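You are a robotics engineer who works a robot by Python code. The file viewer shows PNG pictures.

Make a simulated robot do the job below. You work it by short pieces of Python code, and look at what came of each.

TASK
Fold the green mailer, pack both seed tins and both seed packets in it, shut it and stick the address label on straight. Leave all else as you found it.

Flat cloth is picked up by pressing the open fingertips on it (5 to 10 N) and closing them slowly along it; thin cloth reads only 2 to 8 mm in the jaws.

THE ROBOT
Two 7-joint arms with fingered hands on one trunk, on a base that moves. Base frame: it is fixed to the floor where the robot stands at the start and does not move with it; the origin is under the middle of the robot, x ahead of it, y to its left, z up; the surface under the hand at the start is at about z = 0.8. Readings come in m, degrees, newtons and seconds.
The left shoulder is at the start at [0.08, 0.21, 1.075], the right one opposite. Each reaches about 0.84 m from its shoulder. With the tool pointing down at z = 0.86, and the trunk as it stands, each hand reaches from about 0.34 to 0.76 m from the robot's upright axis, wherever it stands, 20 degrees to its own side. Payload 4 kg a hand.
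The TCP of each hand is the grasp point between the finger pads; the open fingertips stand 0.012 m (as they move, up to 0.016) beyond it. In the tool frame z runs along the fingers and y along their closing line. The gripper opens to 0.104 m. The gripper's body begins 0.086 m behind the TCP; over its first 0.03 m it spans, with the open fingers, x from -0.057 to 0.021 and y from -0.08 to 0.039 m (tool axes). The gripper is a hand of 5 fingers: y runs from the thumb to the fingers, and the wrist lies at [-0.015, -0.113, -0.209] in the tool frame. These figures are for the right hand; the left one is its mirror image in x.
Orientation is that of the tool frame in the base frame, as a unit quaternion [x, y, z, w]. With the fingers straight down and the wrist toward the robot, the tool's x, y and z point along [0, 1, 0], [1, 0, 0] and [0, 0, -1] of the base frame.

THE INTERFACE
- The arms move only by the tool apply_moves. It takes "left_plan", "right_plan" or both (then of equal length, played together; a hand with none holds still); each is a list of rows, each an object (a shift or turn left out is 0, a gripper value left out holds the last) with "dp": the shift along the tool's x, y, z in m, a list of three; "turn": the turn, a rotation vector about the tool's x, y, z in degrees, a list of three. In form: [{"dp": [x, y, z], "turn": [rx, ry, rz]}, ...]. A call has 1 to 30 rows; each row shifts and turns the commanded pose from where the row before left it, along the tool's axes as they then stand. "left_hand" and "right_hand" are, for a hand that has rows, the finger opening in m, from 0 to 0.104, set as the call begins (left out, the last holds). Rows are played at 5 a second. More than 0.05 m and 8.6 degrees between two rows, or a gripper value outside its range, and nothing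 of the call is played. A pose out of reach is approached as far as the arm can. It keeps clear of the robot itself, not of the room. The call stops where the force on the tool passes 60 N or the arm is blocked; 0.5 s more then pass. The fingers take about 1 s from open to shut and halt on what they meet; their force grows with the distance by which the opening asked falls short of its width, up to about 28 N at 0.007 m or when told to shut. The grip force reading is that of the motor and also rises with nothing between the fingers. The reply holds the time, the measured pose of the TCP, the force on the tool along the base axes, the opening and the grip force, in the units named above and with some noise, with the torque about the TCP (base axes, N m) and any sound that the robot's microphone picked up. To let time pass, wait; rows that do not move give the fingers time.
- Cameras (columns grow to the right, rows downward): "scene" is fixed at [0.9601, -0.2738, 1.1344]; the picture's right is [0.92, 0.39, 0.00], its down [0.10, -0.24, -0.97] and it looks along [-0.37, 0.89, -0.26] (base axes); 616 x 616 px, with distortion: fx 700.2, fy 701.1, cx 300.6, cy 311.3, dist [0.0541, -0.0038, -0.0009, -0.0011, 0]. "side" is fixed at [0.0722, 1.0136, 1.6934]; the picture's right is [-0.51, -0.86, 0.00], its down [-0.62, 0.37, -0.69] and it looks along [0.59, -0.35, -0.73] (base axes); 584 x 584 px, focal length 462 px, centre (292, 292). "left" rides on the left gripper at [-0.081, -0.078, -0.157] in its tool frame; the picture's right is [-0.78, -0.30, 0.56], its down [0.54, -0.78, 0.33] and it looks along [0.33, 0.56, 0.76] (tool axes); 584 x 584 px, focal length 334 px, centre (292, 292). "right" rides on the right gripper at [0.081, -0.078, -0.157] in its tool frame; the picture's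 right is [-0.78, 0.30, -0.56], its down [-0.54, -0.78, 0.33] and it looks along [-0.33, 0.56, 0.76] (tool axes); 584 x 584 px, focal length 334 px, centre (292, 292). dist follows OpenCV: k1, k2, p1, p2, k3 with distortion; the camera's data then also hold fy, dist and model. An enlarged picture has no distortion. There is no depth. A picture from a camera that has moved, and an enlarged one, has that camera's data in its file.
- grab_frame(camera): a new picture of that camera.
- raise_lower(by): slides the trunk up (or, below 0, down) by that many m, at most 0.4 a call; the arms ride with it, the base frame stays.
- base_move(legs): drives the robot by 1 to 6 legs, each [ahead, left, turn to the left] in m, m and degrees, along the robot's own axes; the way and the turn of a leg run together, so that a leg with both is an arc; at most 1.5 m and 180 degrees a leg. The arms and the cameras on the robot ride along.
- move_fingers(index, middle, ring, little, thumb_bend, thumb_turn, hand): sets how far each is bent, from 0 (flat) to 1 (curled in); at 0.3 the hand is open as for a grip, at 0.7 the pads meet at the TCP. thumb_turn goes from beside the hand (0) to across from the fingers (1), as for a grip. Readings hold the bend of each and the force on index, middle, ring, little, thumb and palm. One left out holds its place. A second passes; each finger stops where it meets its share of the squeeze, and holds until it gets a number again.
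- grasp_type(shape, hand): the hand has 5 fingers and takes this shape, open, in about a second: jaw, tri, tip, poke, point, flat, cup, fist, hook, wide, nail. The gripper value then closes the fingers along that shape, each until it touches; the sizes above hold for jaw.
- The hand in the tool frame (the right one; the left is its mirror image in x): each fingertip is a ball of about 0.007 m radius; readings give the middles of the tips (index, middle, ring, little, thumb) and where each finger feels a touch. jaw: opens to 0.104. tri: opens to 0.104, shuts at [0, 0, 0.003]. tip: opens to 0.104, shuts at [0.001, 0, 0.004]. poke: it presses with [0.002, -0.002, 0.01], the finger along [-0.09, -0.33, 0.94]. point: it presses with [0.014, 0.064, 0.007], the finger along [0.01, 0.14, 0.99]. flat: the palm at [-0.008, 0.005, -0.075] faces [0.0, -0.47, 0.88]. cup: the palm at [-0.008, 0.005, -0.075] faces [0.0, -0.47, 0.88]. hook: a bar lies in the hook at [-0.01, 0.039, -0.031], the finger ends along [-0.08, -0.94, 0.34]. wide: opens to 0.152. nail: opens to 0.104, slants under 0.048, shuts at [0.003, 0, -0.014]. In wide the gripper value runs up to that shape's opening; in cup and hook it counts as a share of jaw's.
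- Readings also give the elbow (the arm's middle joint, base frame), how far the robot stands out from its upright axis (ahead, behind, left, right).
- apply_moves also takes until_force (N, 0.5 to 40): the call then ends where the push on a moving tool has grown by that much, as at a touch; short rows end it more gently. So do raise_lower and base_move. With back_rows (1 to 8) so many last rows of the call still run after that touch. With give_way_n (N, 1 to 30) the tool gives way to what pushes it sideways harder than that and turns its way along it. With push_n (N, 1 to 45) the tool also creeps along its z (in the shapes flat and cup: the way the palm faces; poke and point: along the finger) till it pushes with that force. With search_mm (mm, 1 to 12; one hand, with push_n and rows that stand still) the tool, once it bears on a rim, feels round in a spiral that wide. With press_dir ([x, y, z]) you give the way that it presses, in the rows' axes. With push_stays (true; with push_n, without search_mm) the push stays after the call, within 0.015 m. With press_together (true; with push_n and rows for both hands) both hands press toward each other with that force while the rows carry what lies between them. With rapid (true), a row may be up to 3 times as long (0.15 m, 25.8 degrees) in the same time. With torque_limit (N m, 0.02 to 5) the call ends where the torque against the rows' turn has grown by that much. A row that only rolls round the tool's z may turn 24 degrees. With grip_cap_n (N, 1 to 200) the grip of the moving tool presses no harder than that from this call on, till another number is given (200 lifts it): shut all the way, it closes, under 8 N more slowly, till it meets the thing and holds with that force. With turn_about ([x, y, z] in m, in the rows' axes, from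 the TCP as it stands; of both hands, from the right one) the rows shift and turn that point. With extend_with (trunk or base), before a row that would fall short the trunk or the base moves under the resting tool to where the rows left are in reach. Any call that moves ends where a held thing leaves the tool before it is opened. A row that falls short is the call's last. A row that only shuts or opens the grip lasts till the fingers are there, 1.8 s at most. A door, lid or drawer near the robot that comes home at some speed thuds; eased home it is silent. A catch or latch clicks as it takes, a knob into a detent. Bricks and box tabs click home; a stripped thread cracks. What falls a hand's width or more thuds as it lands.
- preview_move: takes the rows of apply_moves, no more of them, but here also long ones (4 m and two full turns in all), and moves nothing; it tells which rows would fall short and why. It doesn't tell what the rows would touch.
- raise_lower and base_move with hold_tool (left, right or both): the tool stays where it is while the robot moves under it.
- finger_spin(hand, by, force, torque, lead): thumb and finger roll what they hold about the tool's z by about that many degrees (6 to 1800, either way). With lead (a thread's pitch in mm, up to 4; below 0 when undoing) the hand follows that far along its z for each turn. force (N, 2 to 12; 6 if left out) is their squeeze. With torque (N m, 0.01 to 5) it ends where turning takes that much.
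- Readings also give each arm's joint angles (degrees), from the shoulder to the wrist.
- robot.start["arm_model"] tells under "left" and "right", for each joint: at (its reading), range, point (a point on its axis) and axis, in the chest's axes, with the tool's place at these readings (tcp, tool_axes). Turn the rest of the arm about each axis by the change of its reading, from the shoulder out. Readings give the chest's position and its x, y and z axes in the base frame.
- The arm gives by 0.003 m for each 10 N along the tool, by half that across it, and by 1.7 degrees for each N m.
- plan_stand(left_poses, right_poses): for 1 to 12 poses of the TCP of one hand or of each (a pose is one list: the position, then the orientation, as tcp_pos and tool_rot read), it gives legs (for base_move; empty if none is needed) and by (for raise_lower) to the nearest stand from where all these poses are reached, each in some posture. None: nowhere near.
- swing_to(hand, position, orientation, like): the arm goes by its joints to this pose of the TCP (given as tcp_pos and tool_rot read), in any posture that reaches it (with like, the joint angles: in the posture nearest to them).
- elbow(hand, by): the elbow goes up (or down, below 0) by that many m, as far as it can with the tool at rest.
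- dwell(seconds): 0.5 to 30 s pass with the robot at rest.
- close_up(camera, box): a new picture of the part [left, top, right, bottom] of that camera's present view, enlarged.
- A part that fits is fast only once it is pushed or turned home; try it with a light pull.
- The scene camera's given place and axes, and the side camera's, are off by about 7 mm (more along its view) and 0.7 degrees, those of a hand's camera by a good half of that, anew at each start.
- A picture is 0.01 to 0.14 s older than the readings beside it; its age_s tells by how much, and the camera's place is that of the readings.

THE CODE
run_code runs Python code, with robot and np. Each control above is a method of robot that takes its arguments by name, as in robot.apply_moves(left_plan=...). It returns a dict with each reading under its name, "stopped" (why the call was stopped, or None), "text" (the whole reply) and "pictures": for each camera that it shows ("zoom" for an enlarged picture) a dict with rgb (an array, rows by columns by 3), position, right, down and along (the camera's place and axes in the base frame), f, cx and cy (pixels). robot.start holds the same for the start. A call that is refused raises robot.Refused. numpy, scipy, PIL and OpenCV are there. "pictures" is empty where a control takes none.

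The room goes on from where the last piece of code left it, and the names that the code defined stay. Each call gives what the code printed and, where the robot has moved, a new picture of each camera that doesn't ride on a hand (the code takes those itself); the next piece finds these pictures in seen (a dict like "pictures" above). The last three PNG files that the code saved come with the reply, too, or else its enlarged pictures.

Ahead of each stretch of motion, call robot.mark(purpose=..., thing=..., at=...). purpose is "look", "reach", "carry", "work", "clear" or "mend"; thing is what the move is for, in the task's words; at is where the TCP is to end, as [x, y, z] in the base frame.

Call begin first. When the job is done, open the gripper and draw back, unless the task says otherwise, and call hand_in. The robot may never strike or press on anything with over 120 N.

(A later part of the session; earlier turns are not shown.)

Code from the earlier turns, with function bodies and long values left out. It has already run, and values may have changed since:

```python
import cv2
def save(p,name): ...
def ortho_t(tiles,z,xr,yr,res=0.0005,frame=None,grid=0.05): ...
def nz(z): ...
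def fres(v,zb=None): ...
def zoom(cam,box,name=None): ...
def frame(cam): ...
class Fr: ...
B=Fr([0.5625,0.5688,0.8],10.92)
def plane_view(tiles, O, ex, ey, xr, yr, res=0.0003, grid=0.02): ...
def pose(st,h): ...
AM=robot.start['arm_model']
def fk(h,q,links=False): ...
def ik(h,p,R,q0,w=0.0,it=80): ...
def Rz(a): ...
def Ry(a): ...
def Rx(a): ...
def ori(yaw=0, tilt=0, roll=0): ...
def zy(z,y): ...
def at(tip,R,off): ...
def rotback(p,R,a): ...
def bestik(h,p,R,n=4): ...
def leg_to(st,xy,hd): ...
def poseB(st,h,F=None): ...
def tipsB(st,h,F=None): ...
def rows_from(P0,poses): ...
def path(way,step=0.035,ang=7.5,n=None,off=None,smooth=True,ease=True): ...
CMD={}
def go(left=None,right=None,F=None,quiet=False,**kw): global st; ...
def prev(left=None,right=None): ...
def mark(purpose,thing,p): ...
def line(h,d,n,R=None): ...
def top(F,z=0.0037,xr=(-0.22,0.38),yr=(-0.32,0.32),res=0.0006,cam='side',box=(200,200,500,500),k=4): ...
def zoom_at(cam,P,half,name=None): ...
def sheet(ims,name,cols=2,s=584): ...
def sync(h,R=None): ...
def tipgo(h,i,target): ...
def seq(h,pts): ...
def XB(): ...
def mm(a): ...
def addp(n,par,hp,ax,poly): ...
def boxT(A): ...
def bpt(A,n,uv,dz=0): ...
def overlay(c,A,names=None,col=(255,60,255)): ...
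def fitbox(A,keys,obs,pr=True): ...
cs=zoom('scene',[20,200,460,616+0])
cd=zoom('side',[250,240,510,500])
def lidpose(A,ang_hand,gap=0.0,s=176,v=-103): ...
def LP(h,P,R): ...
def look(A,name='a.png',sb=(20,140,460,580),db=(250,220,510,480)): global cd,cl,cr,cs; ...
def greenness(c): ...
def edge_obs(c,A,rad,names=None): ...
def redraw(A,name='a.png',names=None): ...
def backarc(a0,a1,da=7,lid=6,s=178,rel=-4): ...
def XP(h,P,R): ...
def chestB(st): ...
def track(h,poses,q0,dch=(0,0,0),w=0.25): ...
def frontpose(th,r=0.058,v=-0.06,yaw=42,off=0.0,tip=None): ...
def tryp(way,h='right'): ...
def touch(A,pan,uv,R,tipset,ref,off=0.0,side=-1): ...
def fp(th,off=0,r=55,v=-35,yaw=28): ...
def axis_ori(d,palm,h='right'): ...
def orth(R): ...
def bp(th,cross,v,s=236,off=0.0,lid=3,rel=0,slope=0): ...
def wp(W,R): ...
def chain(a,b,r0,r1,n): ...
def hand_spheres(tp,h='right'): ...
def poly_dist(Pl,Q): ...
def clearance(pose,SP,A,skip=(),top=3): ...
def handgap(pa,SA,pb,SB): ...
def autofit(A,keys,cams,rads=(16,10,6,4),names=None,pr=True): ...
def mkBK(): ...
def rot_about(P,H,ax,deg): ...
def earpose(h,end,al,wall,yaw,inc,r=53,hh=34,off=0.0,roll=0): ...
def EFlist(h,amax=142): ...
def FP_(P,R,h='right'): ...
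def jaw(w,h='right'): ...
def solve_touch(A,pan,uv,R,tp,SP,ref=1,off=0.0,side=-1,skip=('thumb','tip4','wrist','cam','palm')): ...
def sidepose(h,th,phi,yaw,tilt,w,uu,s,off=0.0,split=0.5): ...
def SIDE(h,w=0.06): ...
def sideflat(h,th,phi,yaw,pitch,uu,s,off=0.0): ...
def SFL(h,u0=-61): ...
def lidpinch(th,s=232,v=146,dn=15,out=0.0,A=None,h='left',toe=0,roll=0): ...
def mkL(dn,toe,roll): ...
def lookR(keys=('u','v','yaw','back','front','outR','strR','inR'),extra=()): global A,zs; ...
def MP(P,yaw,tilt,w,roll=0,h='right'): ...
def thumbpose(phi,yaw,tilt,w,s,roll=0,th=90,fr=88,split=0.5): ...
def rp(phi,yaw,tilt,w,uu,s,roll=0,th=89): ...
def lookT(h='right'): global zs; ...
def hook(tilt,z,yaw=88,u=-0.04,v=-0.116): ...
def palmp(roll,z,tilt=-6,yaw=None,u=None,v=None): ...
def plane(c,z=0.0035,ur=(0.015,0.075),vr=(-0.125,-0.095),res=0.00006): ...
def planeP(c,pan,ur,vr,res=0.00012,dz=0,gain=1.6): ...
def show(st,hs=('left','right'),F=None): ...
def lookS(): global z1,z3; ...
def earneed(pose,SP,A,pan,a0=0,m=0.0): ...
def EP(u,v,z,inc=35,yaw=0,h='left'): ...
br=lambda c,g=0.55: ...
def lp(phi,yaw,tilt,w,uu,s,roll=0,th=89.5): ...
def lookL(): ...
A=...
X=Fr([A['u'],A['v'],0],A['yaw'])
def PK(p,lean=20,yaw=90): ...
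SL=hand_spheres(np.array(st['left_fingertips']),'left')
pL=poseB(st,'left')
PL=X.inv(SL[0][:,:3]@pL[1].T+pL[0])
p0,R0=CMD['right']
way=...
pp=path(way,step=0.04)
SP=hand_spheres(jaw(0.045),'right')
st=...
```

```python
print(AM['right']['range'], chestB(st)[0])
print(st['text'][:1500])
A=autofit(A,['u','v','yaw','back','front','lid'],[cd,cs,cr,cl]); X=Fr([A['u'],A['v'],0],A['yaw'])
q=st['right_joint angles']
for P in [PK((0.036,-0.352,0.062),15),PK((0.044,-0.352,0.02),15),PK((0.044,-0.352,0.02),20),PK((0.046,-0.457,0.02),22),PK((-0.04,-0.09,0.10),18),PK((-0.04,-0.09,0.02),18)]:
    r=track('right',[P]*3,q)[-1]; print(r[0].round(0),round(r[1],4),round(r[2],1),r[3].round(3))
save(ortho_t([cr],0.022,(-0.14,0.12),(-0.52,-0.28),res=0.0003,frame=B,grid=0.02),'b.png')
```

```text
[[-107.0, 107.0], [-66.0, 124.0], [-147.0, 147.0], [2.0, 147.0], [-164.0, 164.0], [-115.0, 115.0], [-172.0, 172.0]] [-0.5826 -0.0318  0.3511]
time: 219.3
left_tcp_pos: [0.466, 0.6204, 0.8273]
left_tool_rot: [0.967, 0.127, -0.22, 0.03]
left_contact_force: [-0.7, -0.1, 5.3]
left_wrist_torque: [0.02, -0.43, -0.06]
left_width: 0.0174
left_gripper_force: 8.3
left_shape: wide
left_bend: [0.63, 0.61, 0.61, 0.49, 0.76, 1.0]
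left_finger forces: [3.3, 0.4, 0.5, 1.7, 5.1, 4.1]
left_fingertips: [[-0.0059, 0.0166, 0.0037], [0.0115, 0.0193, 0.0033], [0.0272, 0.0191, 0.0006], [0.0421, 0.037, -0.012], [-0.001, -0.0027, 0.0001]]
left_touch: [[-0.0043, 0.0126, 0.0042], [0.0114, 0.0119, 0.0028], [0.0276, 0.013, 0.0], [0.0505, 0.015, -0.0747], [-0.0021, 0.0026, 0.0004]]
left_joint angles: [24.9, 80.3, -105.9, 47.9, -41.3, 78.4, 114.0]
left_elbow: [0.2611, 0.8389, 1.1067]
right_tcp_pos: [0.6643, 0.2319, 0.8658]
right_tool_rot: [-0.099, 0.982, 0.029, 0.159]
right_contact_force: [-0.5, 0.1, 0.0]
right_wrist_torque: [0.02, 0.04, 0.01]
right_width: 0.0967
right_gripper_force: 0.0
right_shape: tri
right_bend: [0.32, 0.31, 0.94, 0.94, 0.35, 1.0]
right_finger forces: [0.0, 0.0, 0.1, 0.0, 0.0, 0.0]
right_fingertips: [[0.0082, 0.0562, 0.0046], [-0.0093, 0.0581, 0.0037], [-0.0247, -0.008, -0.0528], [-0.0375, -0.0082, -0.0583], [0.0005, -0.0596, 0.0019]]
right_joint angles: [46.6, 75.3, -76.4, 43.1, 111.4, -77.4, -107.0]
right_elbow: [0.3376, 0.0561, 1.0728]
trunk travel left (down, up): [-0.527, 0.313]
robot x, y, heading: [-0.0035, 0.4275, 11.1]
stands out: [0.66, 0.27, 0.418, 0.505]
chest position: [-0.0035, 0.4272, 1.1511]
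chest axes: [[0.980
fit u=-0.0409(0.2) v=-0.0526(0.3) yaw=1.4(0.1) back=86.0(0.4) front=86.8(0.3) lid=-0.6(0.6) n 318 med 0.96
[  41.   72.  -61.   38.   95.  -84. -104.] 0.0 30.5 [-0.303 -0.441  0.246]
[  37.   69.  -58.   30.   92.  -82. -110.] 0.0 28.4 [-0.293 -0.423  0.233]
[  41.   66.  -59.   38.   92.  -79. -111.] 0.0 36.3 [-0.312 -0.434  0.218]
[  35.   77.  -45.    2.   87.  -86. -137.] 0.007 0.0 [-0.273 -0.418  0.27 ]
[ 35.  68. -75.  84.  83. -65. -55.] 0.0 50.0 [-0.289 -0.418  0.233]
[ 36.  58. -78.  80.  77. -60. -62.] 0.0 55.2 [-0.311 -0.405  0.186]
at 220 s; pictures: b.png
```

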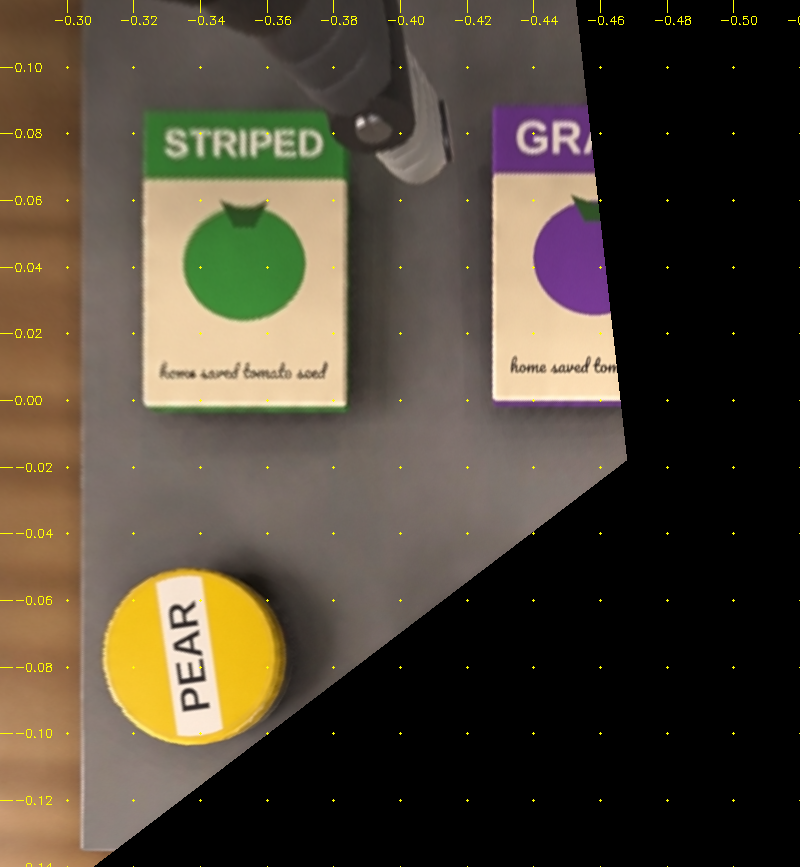

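```python
TRI=np.array(st['right_fingertips'])
def tri_t(w):
    T=TRI.copy(); j=jaw(w); T[0,1]=j[0,1]; T[1,1]=j[1,1]; T[4,1]=j[4,1]; T[[0,1,4],2]=j[[0,1,4],2]; return T
print(jaw(0.062).round(4))
for P in [PK((0.042,-0.353,0.02),20),PK((0.042,-0.353,0.02),23),PK((0.040,-0.458,0.021),26),PK((0.040,-0.458,0.021),30),PK((0.040,-0.458,0.021),33),PK((0.03,-0.45,0.06),30)]:
    r=track('right',[P]*3,q,w=0.0)[-1]; print(r[0].round(0),round(r[1],4),round(r[2],1),r[3].round(3))
SP=hand_spheres(tri_t(0.08),'right')
for lean,z in ((22,0.018),(30,0.034)):
  for vv in (-0.035,-0.045,-0.05):
    P=PK(X([0.010,vv,z]),lean); print(lean,vv,clearance(P,SP,A,top=5),handgap(P,SP,poseB(st,'left'),SL))
```

```text
[[ 0.0058  0.0378  0.0039]
 [-0.0107  0.0389  0.0041]
 [-0.0271  0.0394  0.0004]
 [-0.0426  0.0391 -0.014 ]
 [-0.     -0.0384  0.003 ]]
[  44.   71.  -77.   39.  110.  -73. -112.] 0.0 37.0 [-0.315 -0.454  0.25 ]
[  47.   70.  -77.   43.  109.  -70. -112.] 0.0 40.9 [-0.326 -0.461  0.244]
[  45.   74.  -73.   19.  113.  -80. -133.] 0.0 16.8 [-0.313 -0.457  0.26 ]
[  49.   72.  -72.   26.  113.  -77. -134.] 0.0 23.6 [-0.331 -0.468  0.249]
[  51.   70.  -72.   30.  113.  -74. -135.] 0.0 27.6 [-0.343 -0.473  0.241]
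[  54.   73.  -73.   37.  112.  -77. -126.] 0.0 35.5 [-0.352 -0.486  0.258]
22 -0.035 ['tip0-base 3', 'tip0-table 5', 'thumb-inR 14', 'thumb-earFR 18', 'thumb-strR 19'] prox1/prox2 32
22 -0.045 ['tip0-base 3', 'thumb-inR 4', 'tip0-table 5', 'thumb-earFR 8', 'thumb-strR 9'] prox1/prox2 42
22 -0.05 ['thumb-inR -1', 'tip0-base 3', 'thumb-earFR 3', 'thumb-strR 5', 'tip0-table 5'] prox1/prox2 47
30 -0.035 ['thumb-inR 14', 'thumb-strR 16', 'tip0-base 18', 'thumb-earFR 20', 'tip0-table 20'] prox1/prox1 37
30 -0.045 ['thumb-inR 4', 'thumb-strR 6', 'thumb-earFR 10', 'thumb-outR 11', 'thumb-earBR 13'] prox1/prox1 46
30 -0.05 ['thumb-inR -1', 'thumb-strR 1', 'thumb-earFR 6', 'thumb-outR 6', 'thumb-earBR 8'] prox1/prox1 51
at 220 s; pictures: none, as the robot has not moved
```

```python
G=PK((0.043,-0.3535,0.0215),22)
mark('reach','seed packet STRIPED',G[0])
go(right=path([CMD['right'],G],step=0.016),right_hand=0.084)
print(tipsB(st,'right').round(4))
e=poseB(st,'right')[0]-G[0]
if not st['stopped'] and np.linalg.norm(e)<0.003:
    go(right=[CMD['right']],right_hand=0.0,grip_cap_n=8)
    print(tipsB(st,'right').round(4), st['right_touch'])
sheet([zoom_at('scene',G[0],70),frame('right')],'a.png')
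```

```text
t 220.9 stopped None
  right p [ 0.0454 -0.3508  0.0266] z [ 0.43  0.03 -0.9 ] y [-0.01  1.    0.02] F [ 0.2 -0.2  0.2] w 0.0844 ff [0.1, 0.0, 0.0, 0.1, 0.1, 0.1] 
     q [48.7, 68.8, -75.1, 45.0, 108.6, -69.8, -114.2] elb [-0.335 -0.46   0.236]
[[ 0.0394 -0.2992  0.0199]
 [ 0.0552 -0.304   0.0281]
 [ 0.0438 -0.3592  0.088 ]
 [ 0.0509 -0.3605  0.098 ]
 [ 0.0463 -0.3956  0.0217]]
at 221 s; pictures: scene, side, a.png
```

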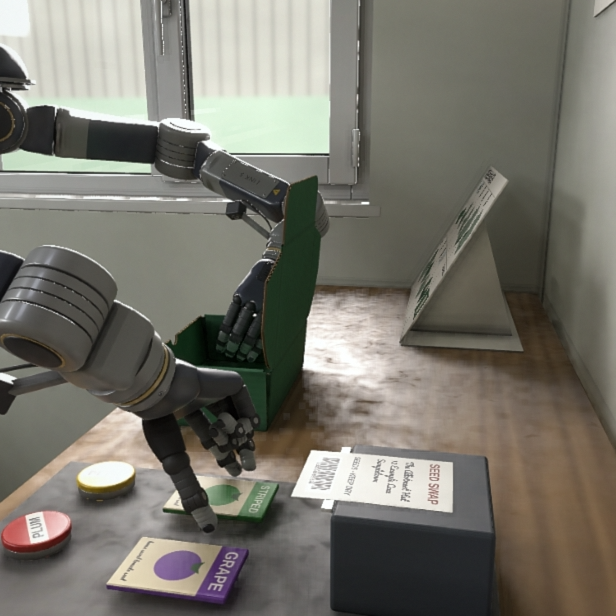

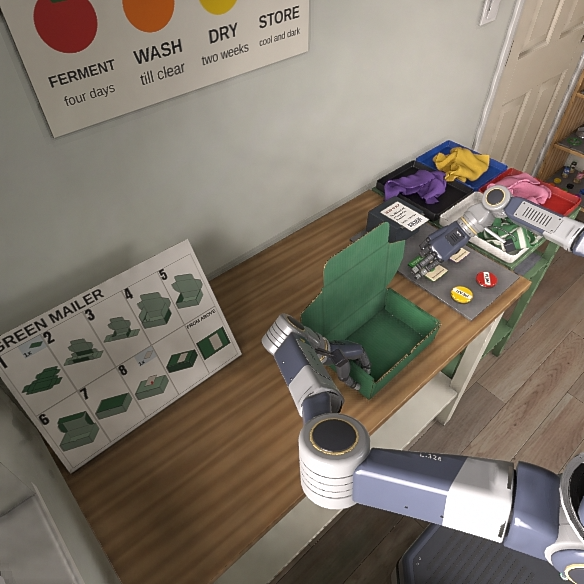

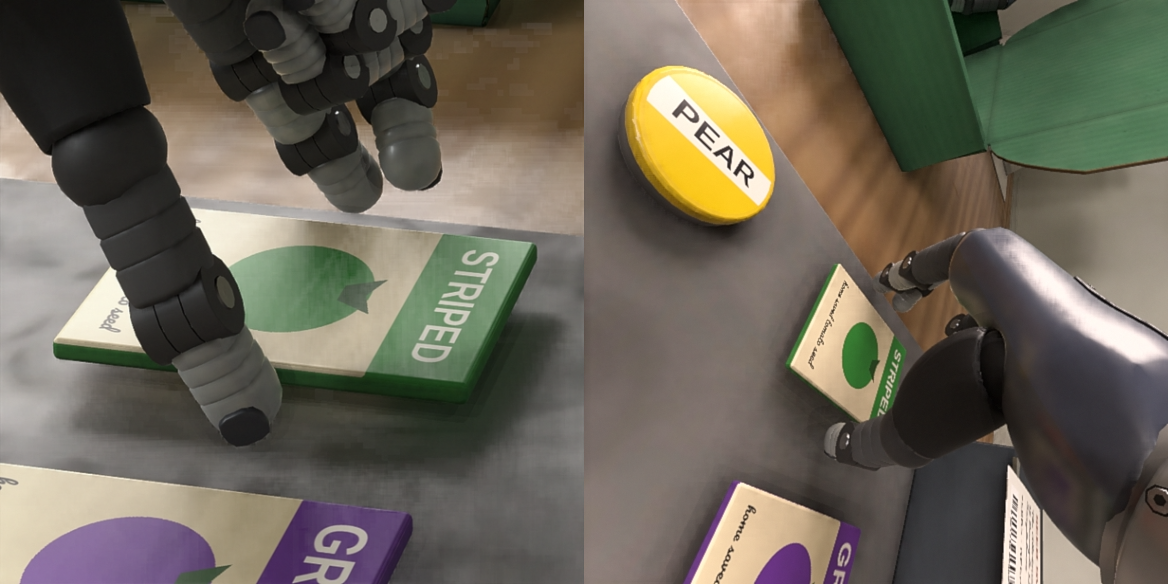

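```python
CMD['right']=poseB(st,'right')
G=PK((0.043,-0.3540,0.0212),19)
go(right=path([CMD['right'],G],n=2,ease=False))
print(tipsB(st,'right').round(4))
e=poseB(st,'right')[0]-G[0]
if not st['stopped'] and np.linalg.norm(e)<0.003:
    go(right=[CMD['right']],right_hand=0.0,grip_cap_n=8)
    print(tipsB(st,'right').round(4), st['right_touch'])
sheet([zoom_at('scene',G[0],70),frame('right')],'a.png')
```

```text
t 221.7 stopped None
  right p [ 0.0436 -0.3532  0.0214] z [ 0.33  0.01 -0.95] y [-0.01  1.    0.  ] F [-1.  -0.5 -0.5] w 0.0848 ff [0.1, 0.1, 0.0, 0.1, 0.0, 0.1] 
     q [43.7, 72.1, -77.5, 37.1, 110.5, -74.4, -112.4] elb [-0.307 -0.453  0.257]
[[ 0.0367 -0.3042  0.0152]
 [ 0.0534 -0.3039  0.0204]
 [ 0.049  -0.3598  0.0814]
 [ 0.0581 -0.3615  0.0907]
 [ 0.0447 -0.4031  0.0179]]
t 223.4 stopped None
  right p [ 0.0427 -0.3537  0.023 ] z [ 0.33  0.01 -0.95] y [-0.01  1.    0.01] F [ 0.8 -0.1  2.3] w 0.0606 ff [3.2, 0.1, 0.1, 0.1, 0.9, 0.1] 
     q [43.8, 72.1, -77.4, 37.1, 110.6, -74.5, -112.3] elb [-0.307 -0.453  0.257]
  >> ['left_mean force: [-1.59, -0.28, 6.12]', 'right_mean force: [0.01, 0.47, 1.23]']
[[ 0.0348 -0.3193  0.0158]
 [ 0.0524 -0.3184  0.0221]
 [ 0.0481 -0.3604  0.083 ]
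 [ 0.0566 -0.3624  0.0937]
 [ 0.0439 -0.3952  0.0195]] [[0.0123, 0.0347, 0.0102], None, None, None, [-0.0004, -0.0339, 0.0018]]
at 223 s; pictures: scene, side, a.png
```

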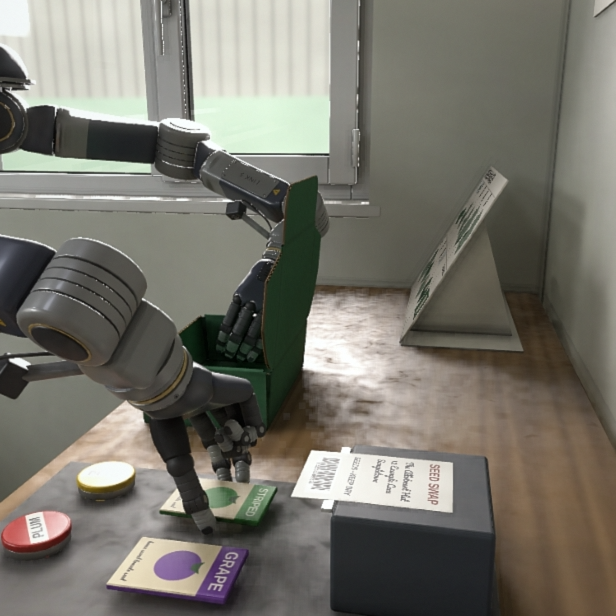

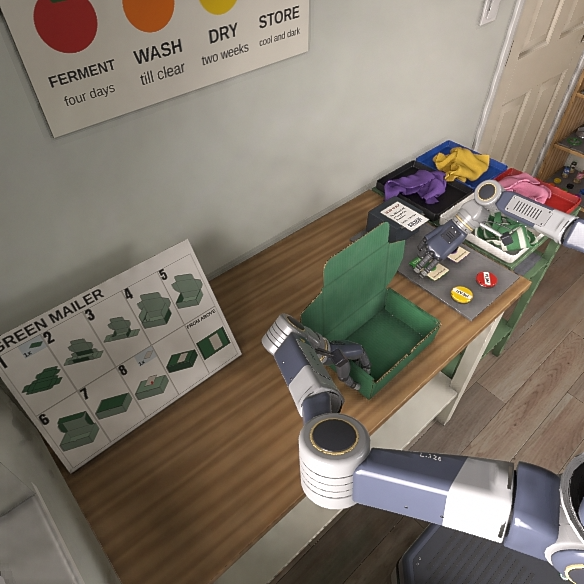

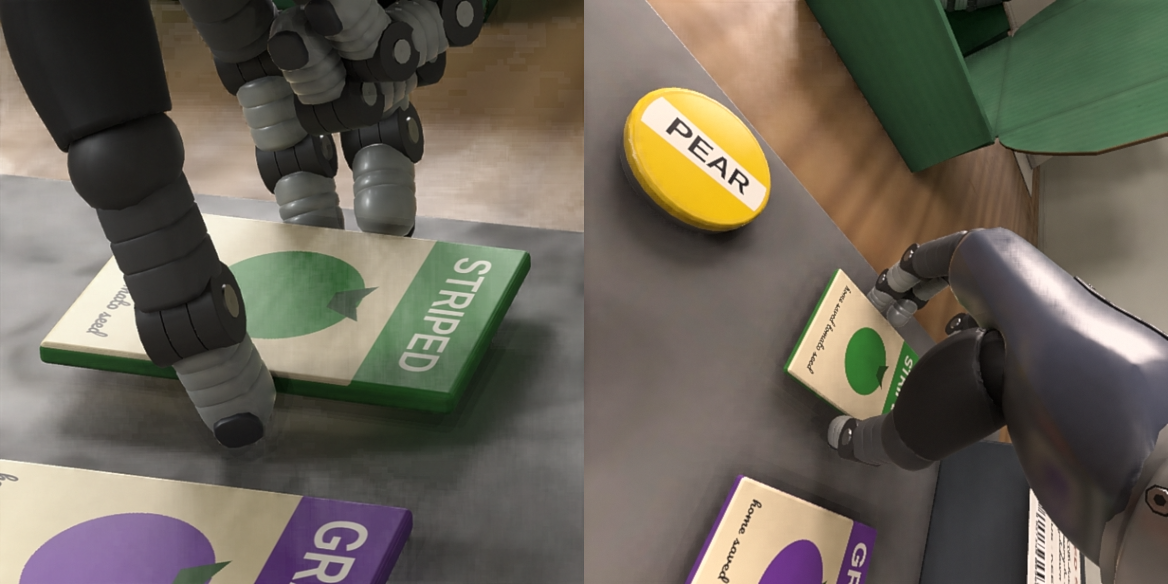

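```python
mark('carry','seed packet STRIPED',X([0.01,-0.035,0.019]))
go(right=line('right',(0,0,0.003),2)+[(CMD['right'][0]+[0,0,0.003],CMD['right'][1])]*2)
print(tipsB(st,'right').round(4), st['right_touch'], st['right_gripper_force'])
sheet([zoom_at('scene',G[0],70),frame('right')],'a.png')
```

```text
t 224.7 stopped None
  right p [ 0.0427 -0.3544  0.0246] z [ 0.33  0.01 -0.94] y [-0.01  1.    0.  ] F [-0.1 -0.7 -0.8] w 0.0564 ff [3.9, 3.1, 0.0, 0.0, 7.2, 0.0] 
     q [43.9, 72.3, -77.3, 37.5, 110.4, -74.6, -112.0] elb [-0.311 -0.452  0.255]
  >> ['left_mean force: [-1.35, -0.05, 6.39]', 'right_mean force: [-0.24, 0.0, -0.03]']
[[ 0.0353 -0.3209  0.0183]
 [ 0.0526 -0.3206  0.0243]
 [ 0.0453 -0.3604  0.0943]
 [ 0.0553 -0.3601  0.1033]
 [ 0.0441 -0.3943  0.022 ]] [[0.0083, 0.0294, 0.0037], [-0.0083, 0.0286, 0.0062], None, None, [-0.0005, -0.0337, 0.0027]] 8.1
at 225 s; pictures: scene, side, a.png
```

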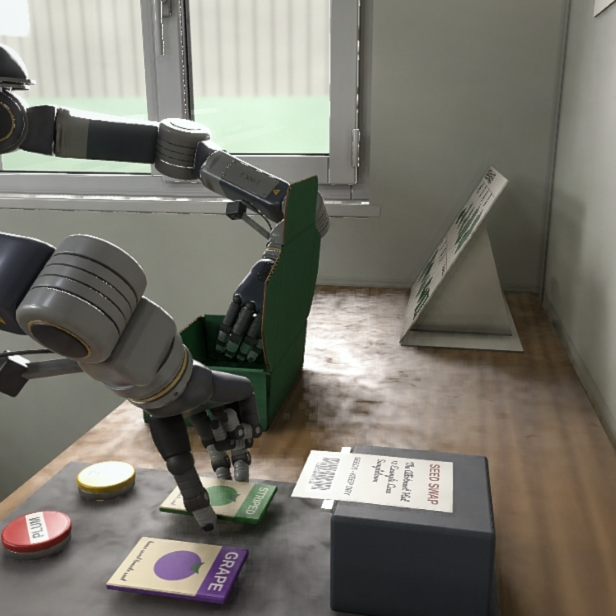

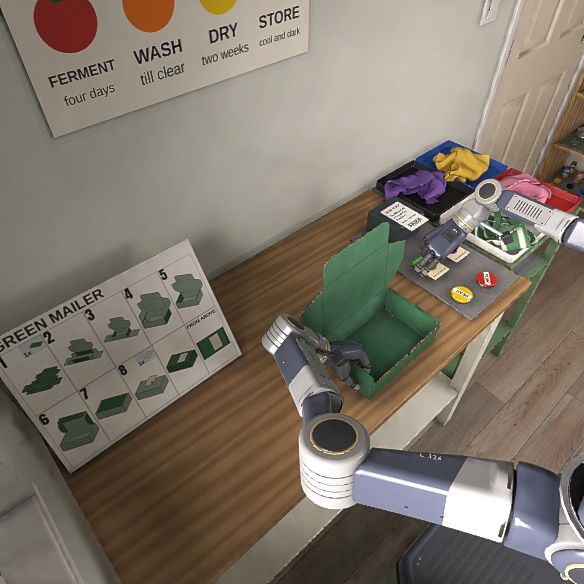

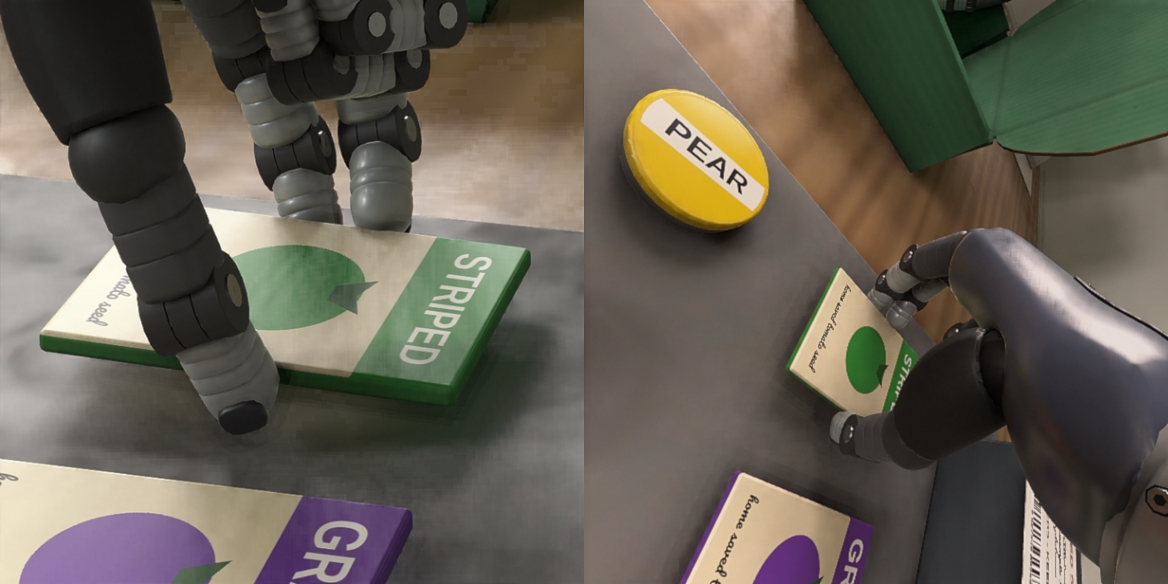

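```python
def withload(SP,box):
    S,lab=SP; ex=[np.r_[p,0.002] for p in box]; return (np.vstack([S,ex]),lab+['load']*len(ex))
def pack_pts(R,hu=0.046,hv=0.032,off=(0,0,0)):
    P=[(a,b,-0.002) for a in np.linspace(-hu,hu,7) for b in np.linspace(-hv,hv,5)]+[(0,0,-0.014)]
    return (np.array(P)+off)@R
SP=withload(hand_spheres(np.array(st['right_fingertips']),'right'),pack_pts(CMD['right'][1],off=(-0.002,-0.003,0)))
D=X([0.008,-0.033,0.0195])
way=[CMD['right'],PK((0.032,-0.347,0.062),19),PK((-0.022,-0.275,0.108),19),PK((-0.042,-0.17,0.118),19,91),PK(D+[-0.004,-0.004,0.075],19,91.4),PK(D+[0,0,0.012],19,91.4)]
pp=path(way,step=0.036)+[PK(D+[0,0,0.004],19,91.4),PK(D,19,91.4)]
for p in pp: print(p[0].round(3),clearance(p,SP,A,top=3),handgap(p,SP,poseB(st,'left'),SL))
prev(right=pp)
```

```text
[ 0.038 -0.352  0.045] ['load-packets 6', 'load-mat 23', 'load-table 29'] prox1/prox2 311
[ 0.027 -0.343  0.07 ] ['load-packets 31', 'load-mat 48', 'load-tins 50'] prox1/prox2 304
[ 0.007 -0.322  0.089] ['load-packets 50', 'prox1-dustR 54', 'load-tins 62'] prox1/prox2 285
[-0.013 -0.295  0.102] ['dist1-dustR 55', 'load-packets 66', 'load-tins 72'] prox1/prox1 261
[-0.025 -0.266  0.11 ] ['load-dustR 37', 'tip0-outR 61', 'tip0-strR 62'] prox1/palm 234
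[-0.033 -0.235  0.114] ['load-dustR 32', 'tip0-strR 39', 'tip0-outR 39'] prox1/palm 205
[-0.04  -0.202  0.117] ['tip0-strR 29', 'tip0-inR 30', 'tip0-outR 31'] prox1/palm 173
[-0.042 -0.169  0.118] ['load-strR 28', 'load-inR 29', 'load-outR 30'] prox1/palm 141
[-0.04  -0.13   0.113] ['tip4-strR 29', 'tip4-inR 31', 'tip4-outR 32'] prox1/palm 104
[-0.037 -0.097  0.102] ['tip4-inR 30', 'tip4-strR 30', 'load-lid 32'] prox1/palm 69
[-0.035 -0.088  0.085] ['load-lid 28', 'tip4-inR 29', 'load-back 29'] prox1/palm 55
[-0.033 -0.086  0.05 ] ['thumb-inR 22', 'load-back 23', 'thumb-strR 24'] prox1/prox1 45
[-0.032 -0.085  0.032] ['load-base 13', 'load-table 15', 'thumb-inR 18'] prox1/prox2 39
[-0.032 -0.085  0.024] ['load-base 5', 'load-table 7', 'thumb-inR 18'] prox1/prox2 36
[-0.032 -0.085  0.02 ] ['load-base 1', 'load-table 3', 'thumb-inR 18'] prox1/prox2 35
every row is in reach
at 225 s; pictures: scene, side
```

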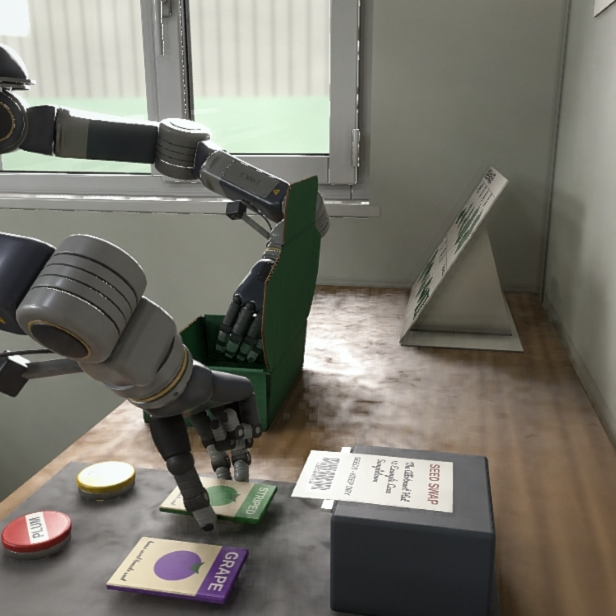

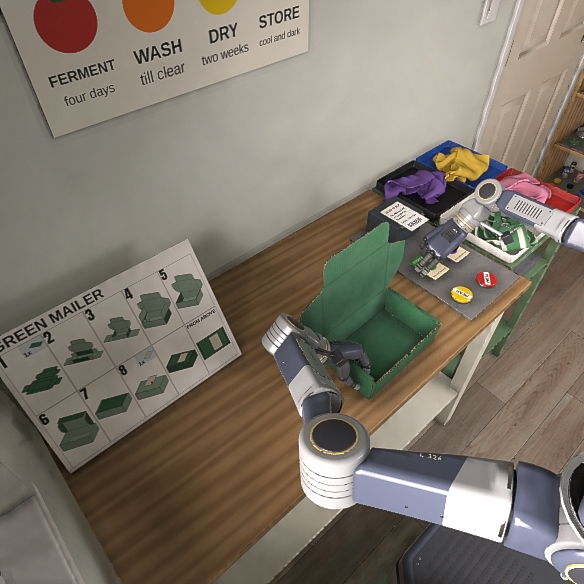

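```python
mark('carry','seed packet STRIPED',D)
go(right=pp)
print(tipsB(st,'right').round(4), st['right_touch'])
look(A,'a.png',sb=(20,240,400,616),db=(320,260,470,410))
```

```text
t 228.1 stopped None
  right p [-0.0328 -0.0861  0.0209] z [ 0.33  0.02 -0.94] y [-0.03  1.    0.  ] F [-0.5  0.1 -1.4] w 0.0568 ff [3.7, 2.9, 0.0, 0.1, 7.1, 0.1] 
     q [36.7, 68.4, -90.8, 78.9, 90.6, -48.7, -63.8] elb [-0.29  -0.423  0.244]
[[-0.041  -0.0528  0.0147]
 [-0.0238 -0.0521  0.0207]
 [-0.0308 -0.0905  0.0913]
 [-0.0202 -0.0917  0.0996]
 [-0.0305 -0.126   0.0182]] [[0.0083, 0.0286, 0.0036], [-0.0081, 0.0285, 0.0059], None, None, [0.0, -0.0328, 0.0029]]
at 228 s; pictures: scene, side, a.png
```

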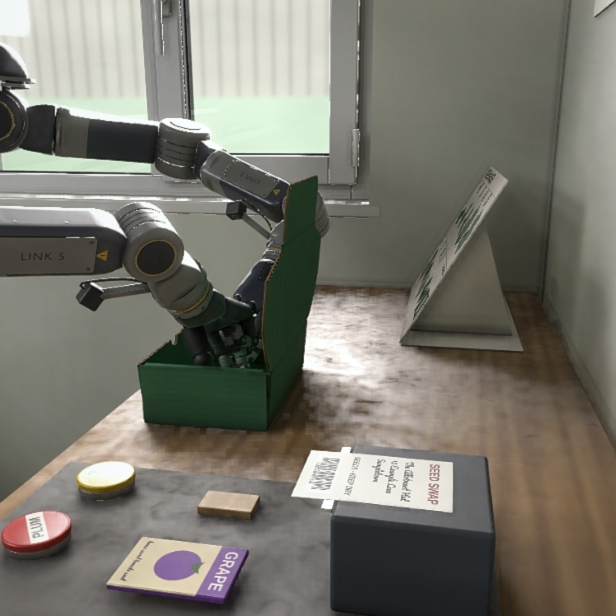

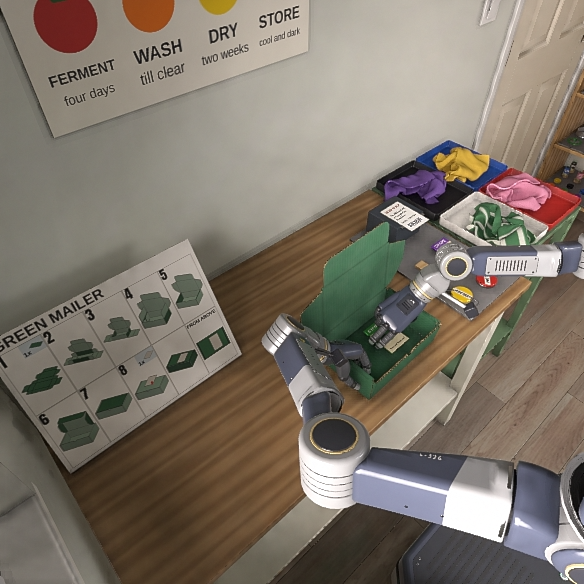

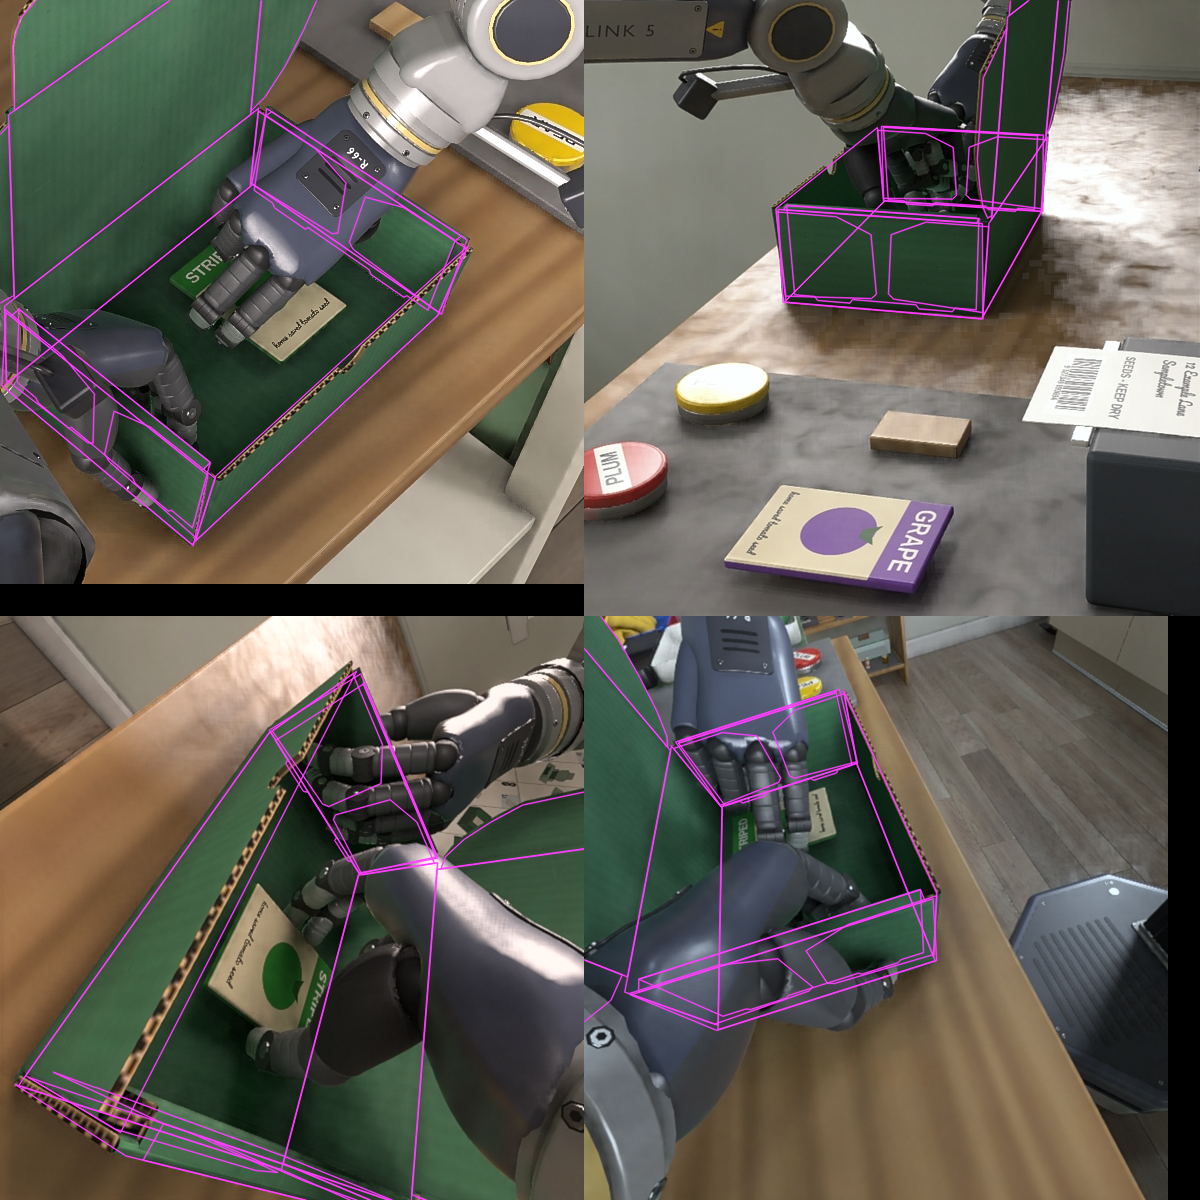

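```python
q=st['right_joint angles']
G2=PK((0.032,-0.458,0.0225),21)
r=track('right',[PK((0.0,-0.3,0.1),20),PK((0.02,-0.44,0.06),22),G2,G2,G2],q,w=0.0)
for x in r: print(x[0].round(0),round(x[1],4))
p0=CMD['right'][0]+[0,0,-0.004]; R0=CMD['right'][1]
way=[(p0,R0),PK(p0+[-0.003,0,0.045],19,91),PK(p0+[-0.008,-0.012,0.088],19,91),PK((-0.04,-0.20,0.112),20),PK((-0.015,-0.33,0.095),22),PK((0.022,-0.445,0.062),23),PK(G2[0]+[-0.002,0,0.014],21.5)]
pp=path(way,step=0.04)+[PK(G2[0]+[0,0,0.004],21),G2]
SP=hand_spheres(tri_t(0.078),'right')
for p in pp: print(p[0].round(3),clearance(p,SP,A,top=3))
print(tryp([(p0,R0)]+pp))
```

```text
[ 54.  77. -81.  67. 109. -70. -91.] 0.0
[  51.   76.  -77.   34.  113.  -81. -120.] 0.0
[  42.   76.  -76.   14.  115.  -84. -132.] 0.0001
[  42.   76.  -76.   14.  115.  -84. -132.] 0.0
[  42.   76.  -76.   14.  115.  -84. -132.] 0.0
[-0.033 -0.085  0.038] ['thumb-inR 17', 'thumb-strR 18', 'tip0-base 23']
[-0.037 -0.087  0.076] ['tip4-inR 22', 'tip4-strR 24', 'tip4-outR 29']
[-0.04  -0.1    0.104] ['tip4-strR 25', 'tip4-inR 26', 'tip4-outR 30']
[-0.04  -0.131  0.109] ['tip4-strR 26', 'tip4-outR 28', 'tip4-inR 28']
[-0.04  -0.174  0.112] ['tip0-inR 40', 'tip0-strR 40', 'tip0-outR 45']
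[-0.04  -0.213  0.112] ['tip0-strR 24', 'tip0-inR 25', 'tip0-outR 26']
[-0.035 -0.25   0.109] ['tip0-strR 37', 'tip0-outR 37', 'tip0-inR 41']
[-0.026 -0.286  0.103] ['dist1-dustR 63', 'tip0-outR 65', 'tip0-strR 66']
[-0.017 -0.321  0.097] ['tip4-packets 64', 'tip4-tins 70', 'dist1-dustR 71']
[-0.008 -0.358  0.09 ] ['tip0-packets 54', 'tip0-tins 63', 'tip0-mat 71']
[ 0.003 -0.396  0.082] ['tip0-packets 46', 'tip0-tins 63', 'tip0-mat 63']
[ 0.015 -0.429  0.072] ['tip0-packets 35', 'tip0-mat 52', 'tip0-table 58']
[ 0.026 -0.452  0.053] ['tip0-packets 16', 'tip0-mat 33', 'tip0-table 39']
[ 0.03  -0.458  0.036] ['tip0-packets 0', 'tip0-mat 17', 'tip0-table 23']
[ 0.032 -0.458  0.026] ['tip0-packets -7', 'tip0-mat 7', 'tip0-table 13']
[ 0.032 -0.458  0.022] ['tip0-packets -7', 'tip0-mat 3', 'tip0-table 9']
every row is in reach
at 228 s; pictures: scene, side
```

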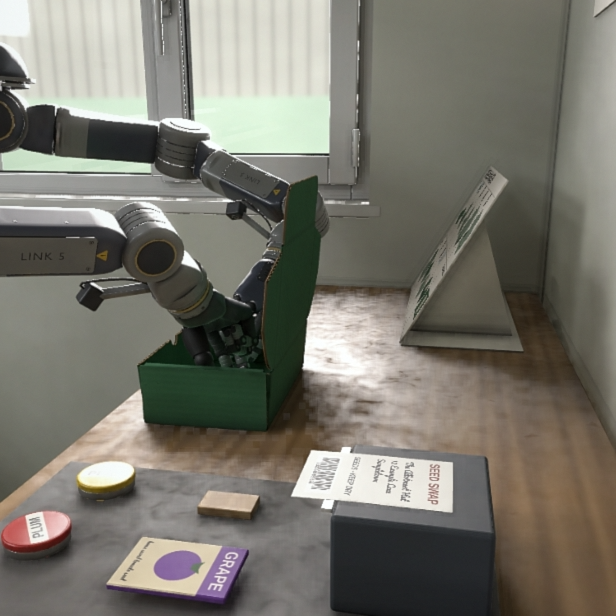

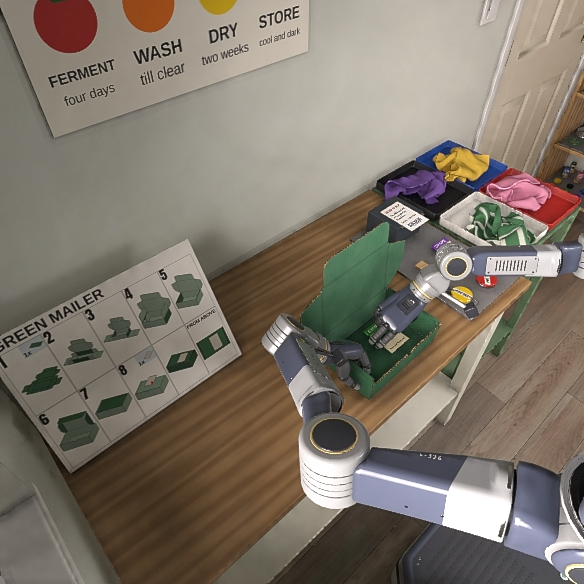

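```python
go(right=[(p0,R0)],quiet=True); show(st,['right'])
G2=PK((0.032,-0.4565,0.0225),21)
way=[(p0,R0),PK(p0+[-0.003,0,0.045],19,91),PK(p0+[-0.008,-0.012,0.088],19,91),PK((-0.04,-0.20,0.112),20),PK((-0.015,-0.33,0.095),22),PK((0.022,-0.445,0.062),23),PK(G2[0]+[-0.002,0,0.014],21.5)]
pp=path(way,step=0.04)+[PK(G2[0]+[0,0,0.004],21),G2]
mark('reach','seed packet GRAPE',G2[0])
go(right=[(p0,R0)]*2+pp,right_hand=0.08)
print(tipsB(st,'right').round(4))
sheet([zoom_at('scene',G2[0],70),frame('right'),zoom('side',[320,260,470,410]),frame('left')],'a.png')
```

```text
t 228.5 stopped None
  right p [-0.0322 -0.0852  0.0192] z [ 0.33  0.02 -0.95] y [-0.03  1.    0.01] F [-1.5  0.6  1.3] w 0.0568 ff [5.4, 2.9, 0.0, 0.0, 6.9, 0.1] 
     q [36.5, 68.0, -90.8, 78.4, 90.5, -48.5, -64.2] elb [-0.292 -0.419  0.24 ]
t 233.3 stopped None
  right p [ 0.0329 -0.4563  0.0226] z [ 0.36  0.   -0.93] y [-0.01  1.    0.  ] F [-1.  -0.4  0.6] w 0.0802 ff [0.0, 0.0, 0.1, 0.0, 0.0, 0.1] 
     q [42.1, 75.5, -72.3, 14.5, 111.6, -84.5, -131.2] elb [-0.303 -0.445  0.27 ]
[[ 0.0252 -0.4091  0.0157]
 [ 0.043  -0.4087  0.0217]
 [ 0.0357 -0.4645  0.084 ]
 [ 0.0453 -0.4646  0.0942]
 [ 0.0332 -0.5042  0.0198]]
at 233 s; pictures: scene, side, a.png
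```

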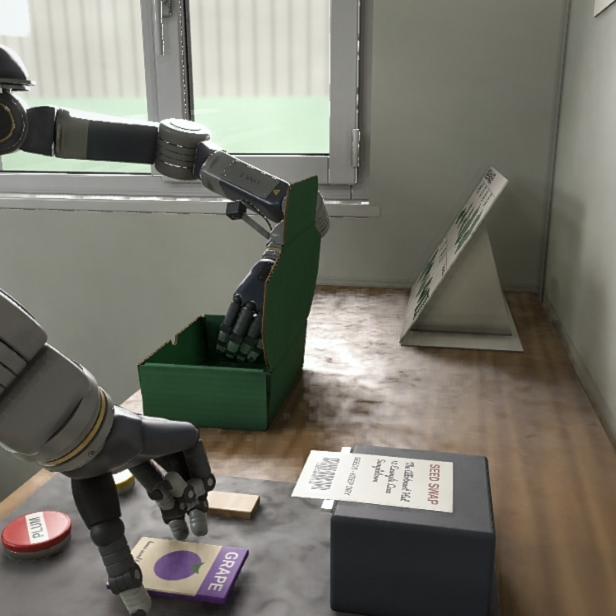

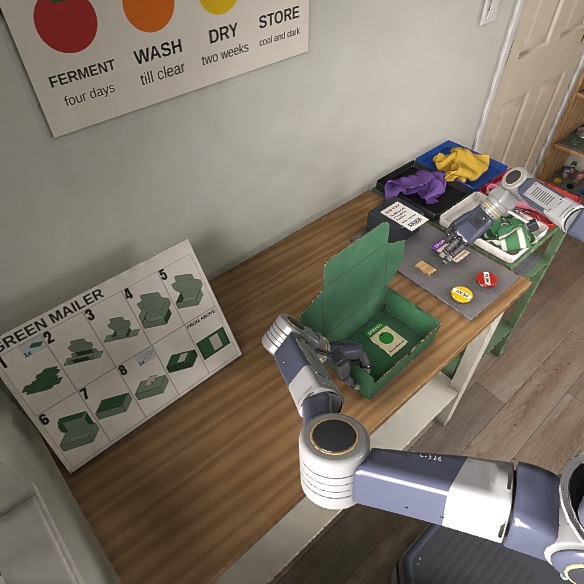

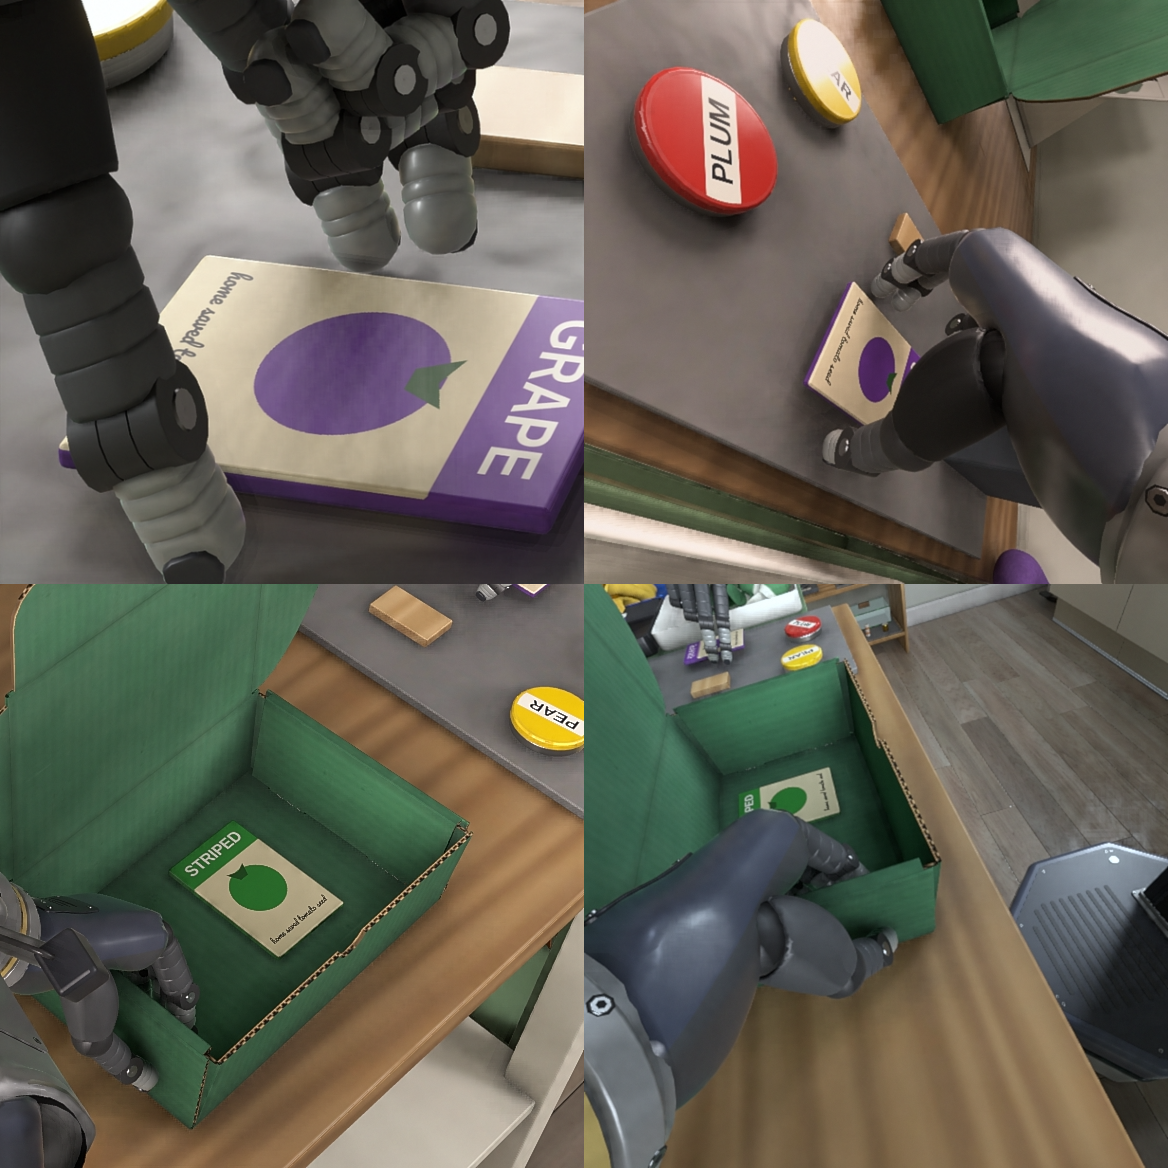

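```python
go(right=[(CMD['right'][0]+[0,0,0.0008],CMD['right'][1])]*1,right_hand=0.0,grip_cap_n=8)
print(tipsB(st,'right').round(4), st['right_touch'])
c=zoom('side',[340,280,430,370]); save(np.hstack([cv2.resize(ortho_t([c],0.008,(-0.125,0.04),(-0.17,0.0),res=0.0003,frame=B,grid=0.02),(584,584)),frame('right')['rgb']]),'a.png')
```

```text
t 234.6 stopped None
  right p [ 0.0337 -0.4573  0.0243] z [ 0.36  0.   -0.93] y [-0.01  1.    0.  ] F [-0.  -0.7  1. ] w 0.0581 ff [2.3, 2.0, 0.1, 0.0, 4.5, 0.0] 
     q [42.1, 75.6, -72.3, 14.4, 111.6, -84.5, -131.2] elb [-0.303 -0.445  0.27 ]
[[ 0.0267 -0.4211  0.0172]
 [ 0.0435 -0.422   0.0243]
 [ 0.0369 -0.4639  0.0858]
 [ 0.044  -0.4656  0.0954]
 [ 0.0354 -0.495   0.0212]] [[0.0082, 0.0307, 0.0038], [-0.0079, 0.0294, 0.0059], None, None, [0.0003, -0.0318, 0.0031]]
at 235 s; pictures: scene, side, a.png
```

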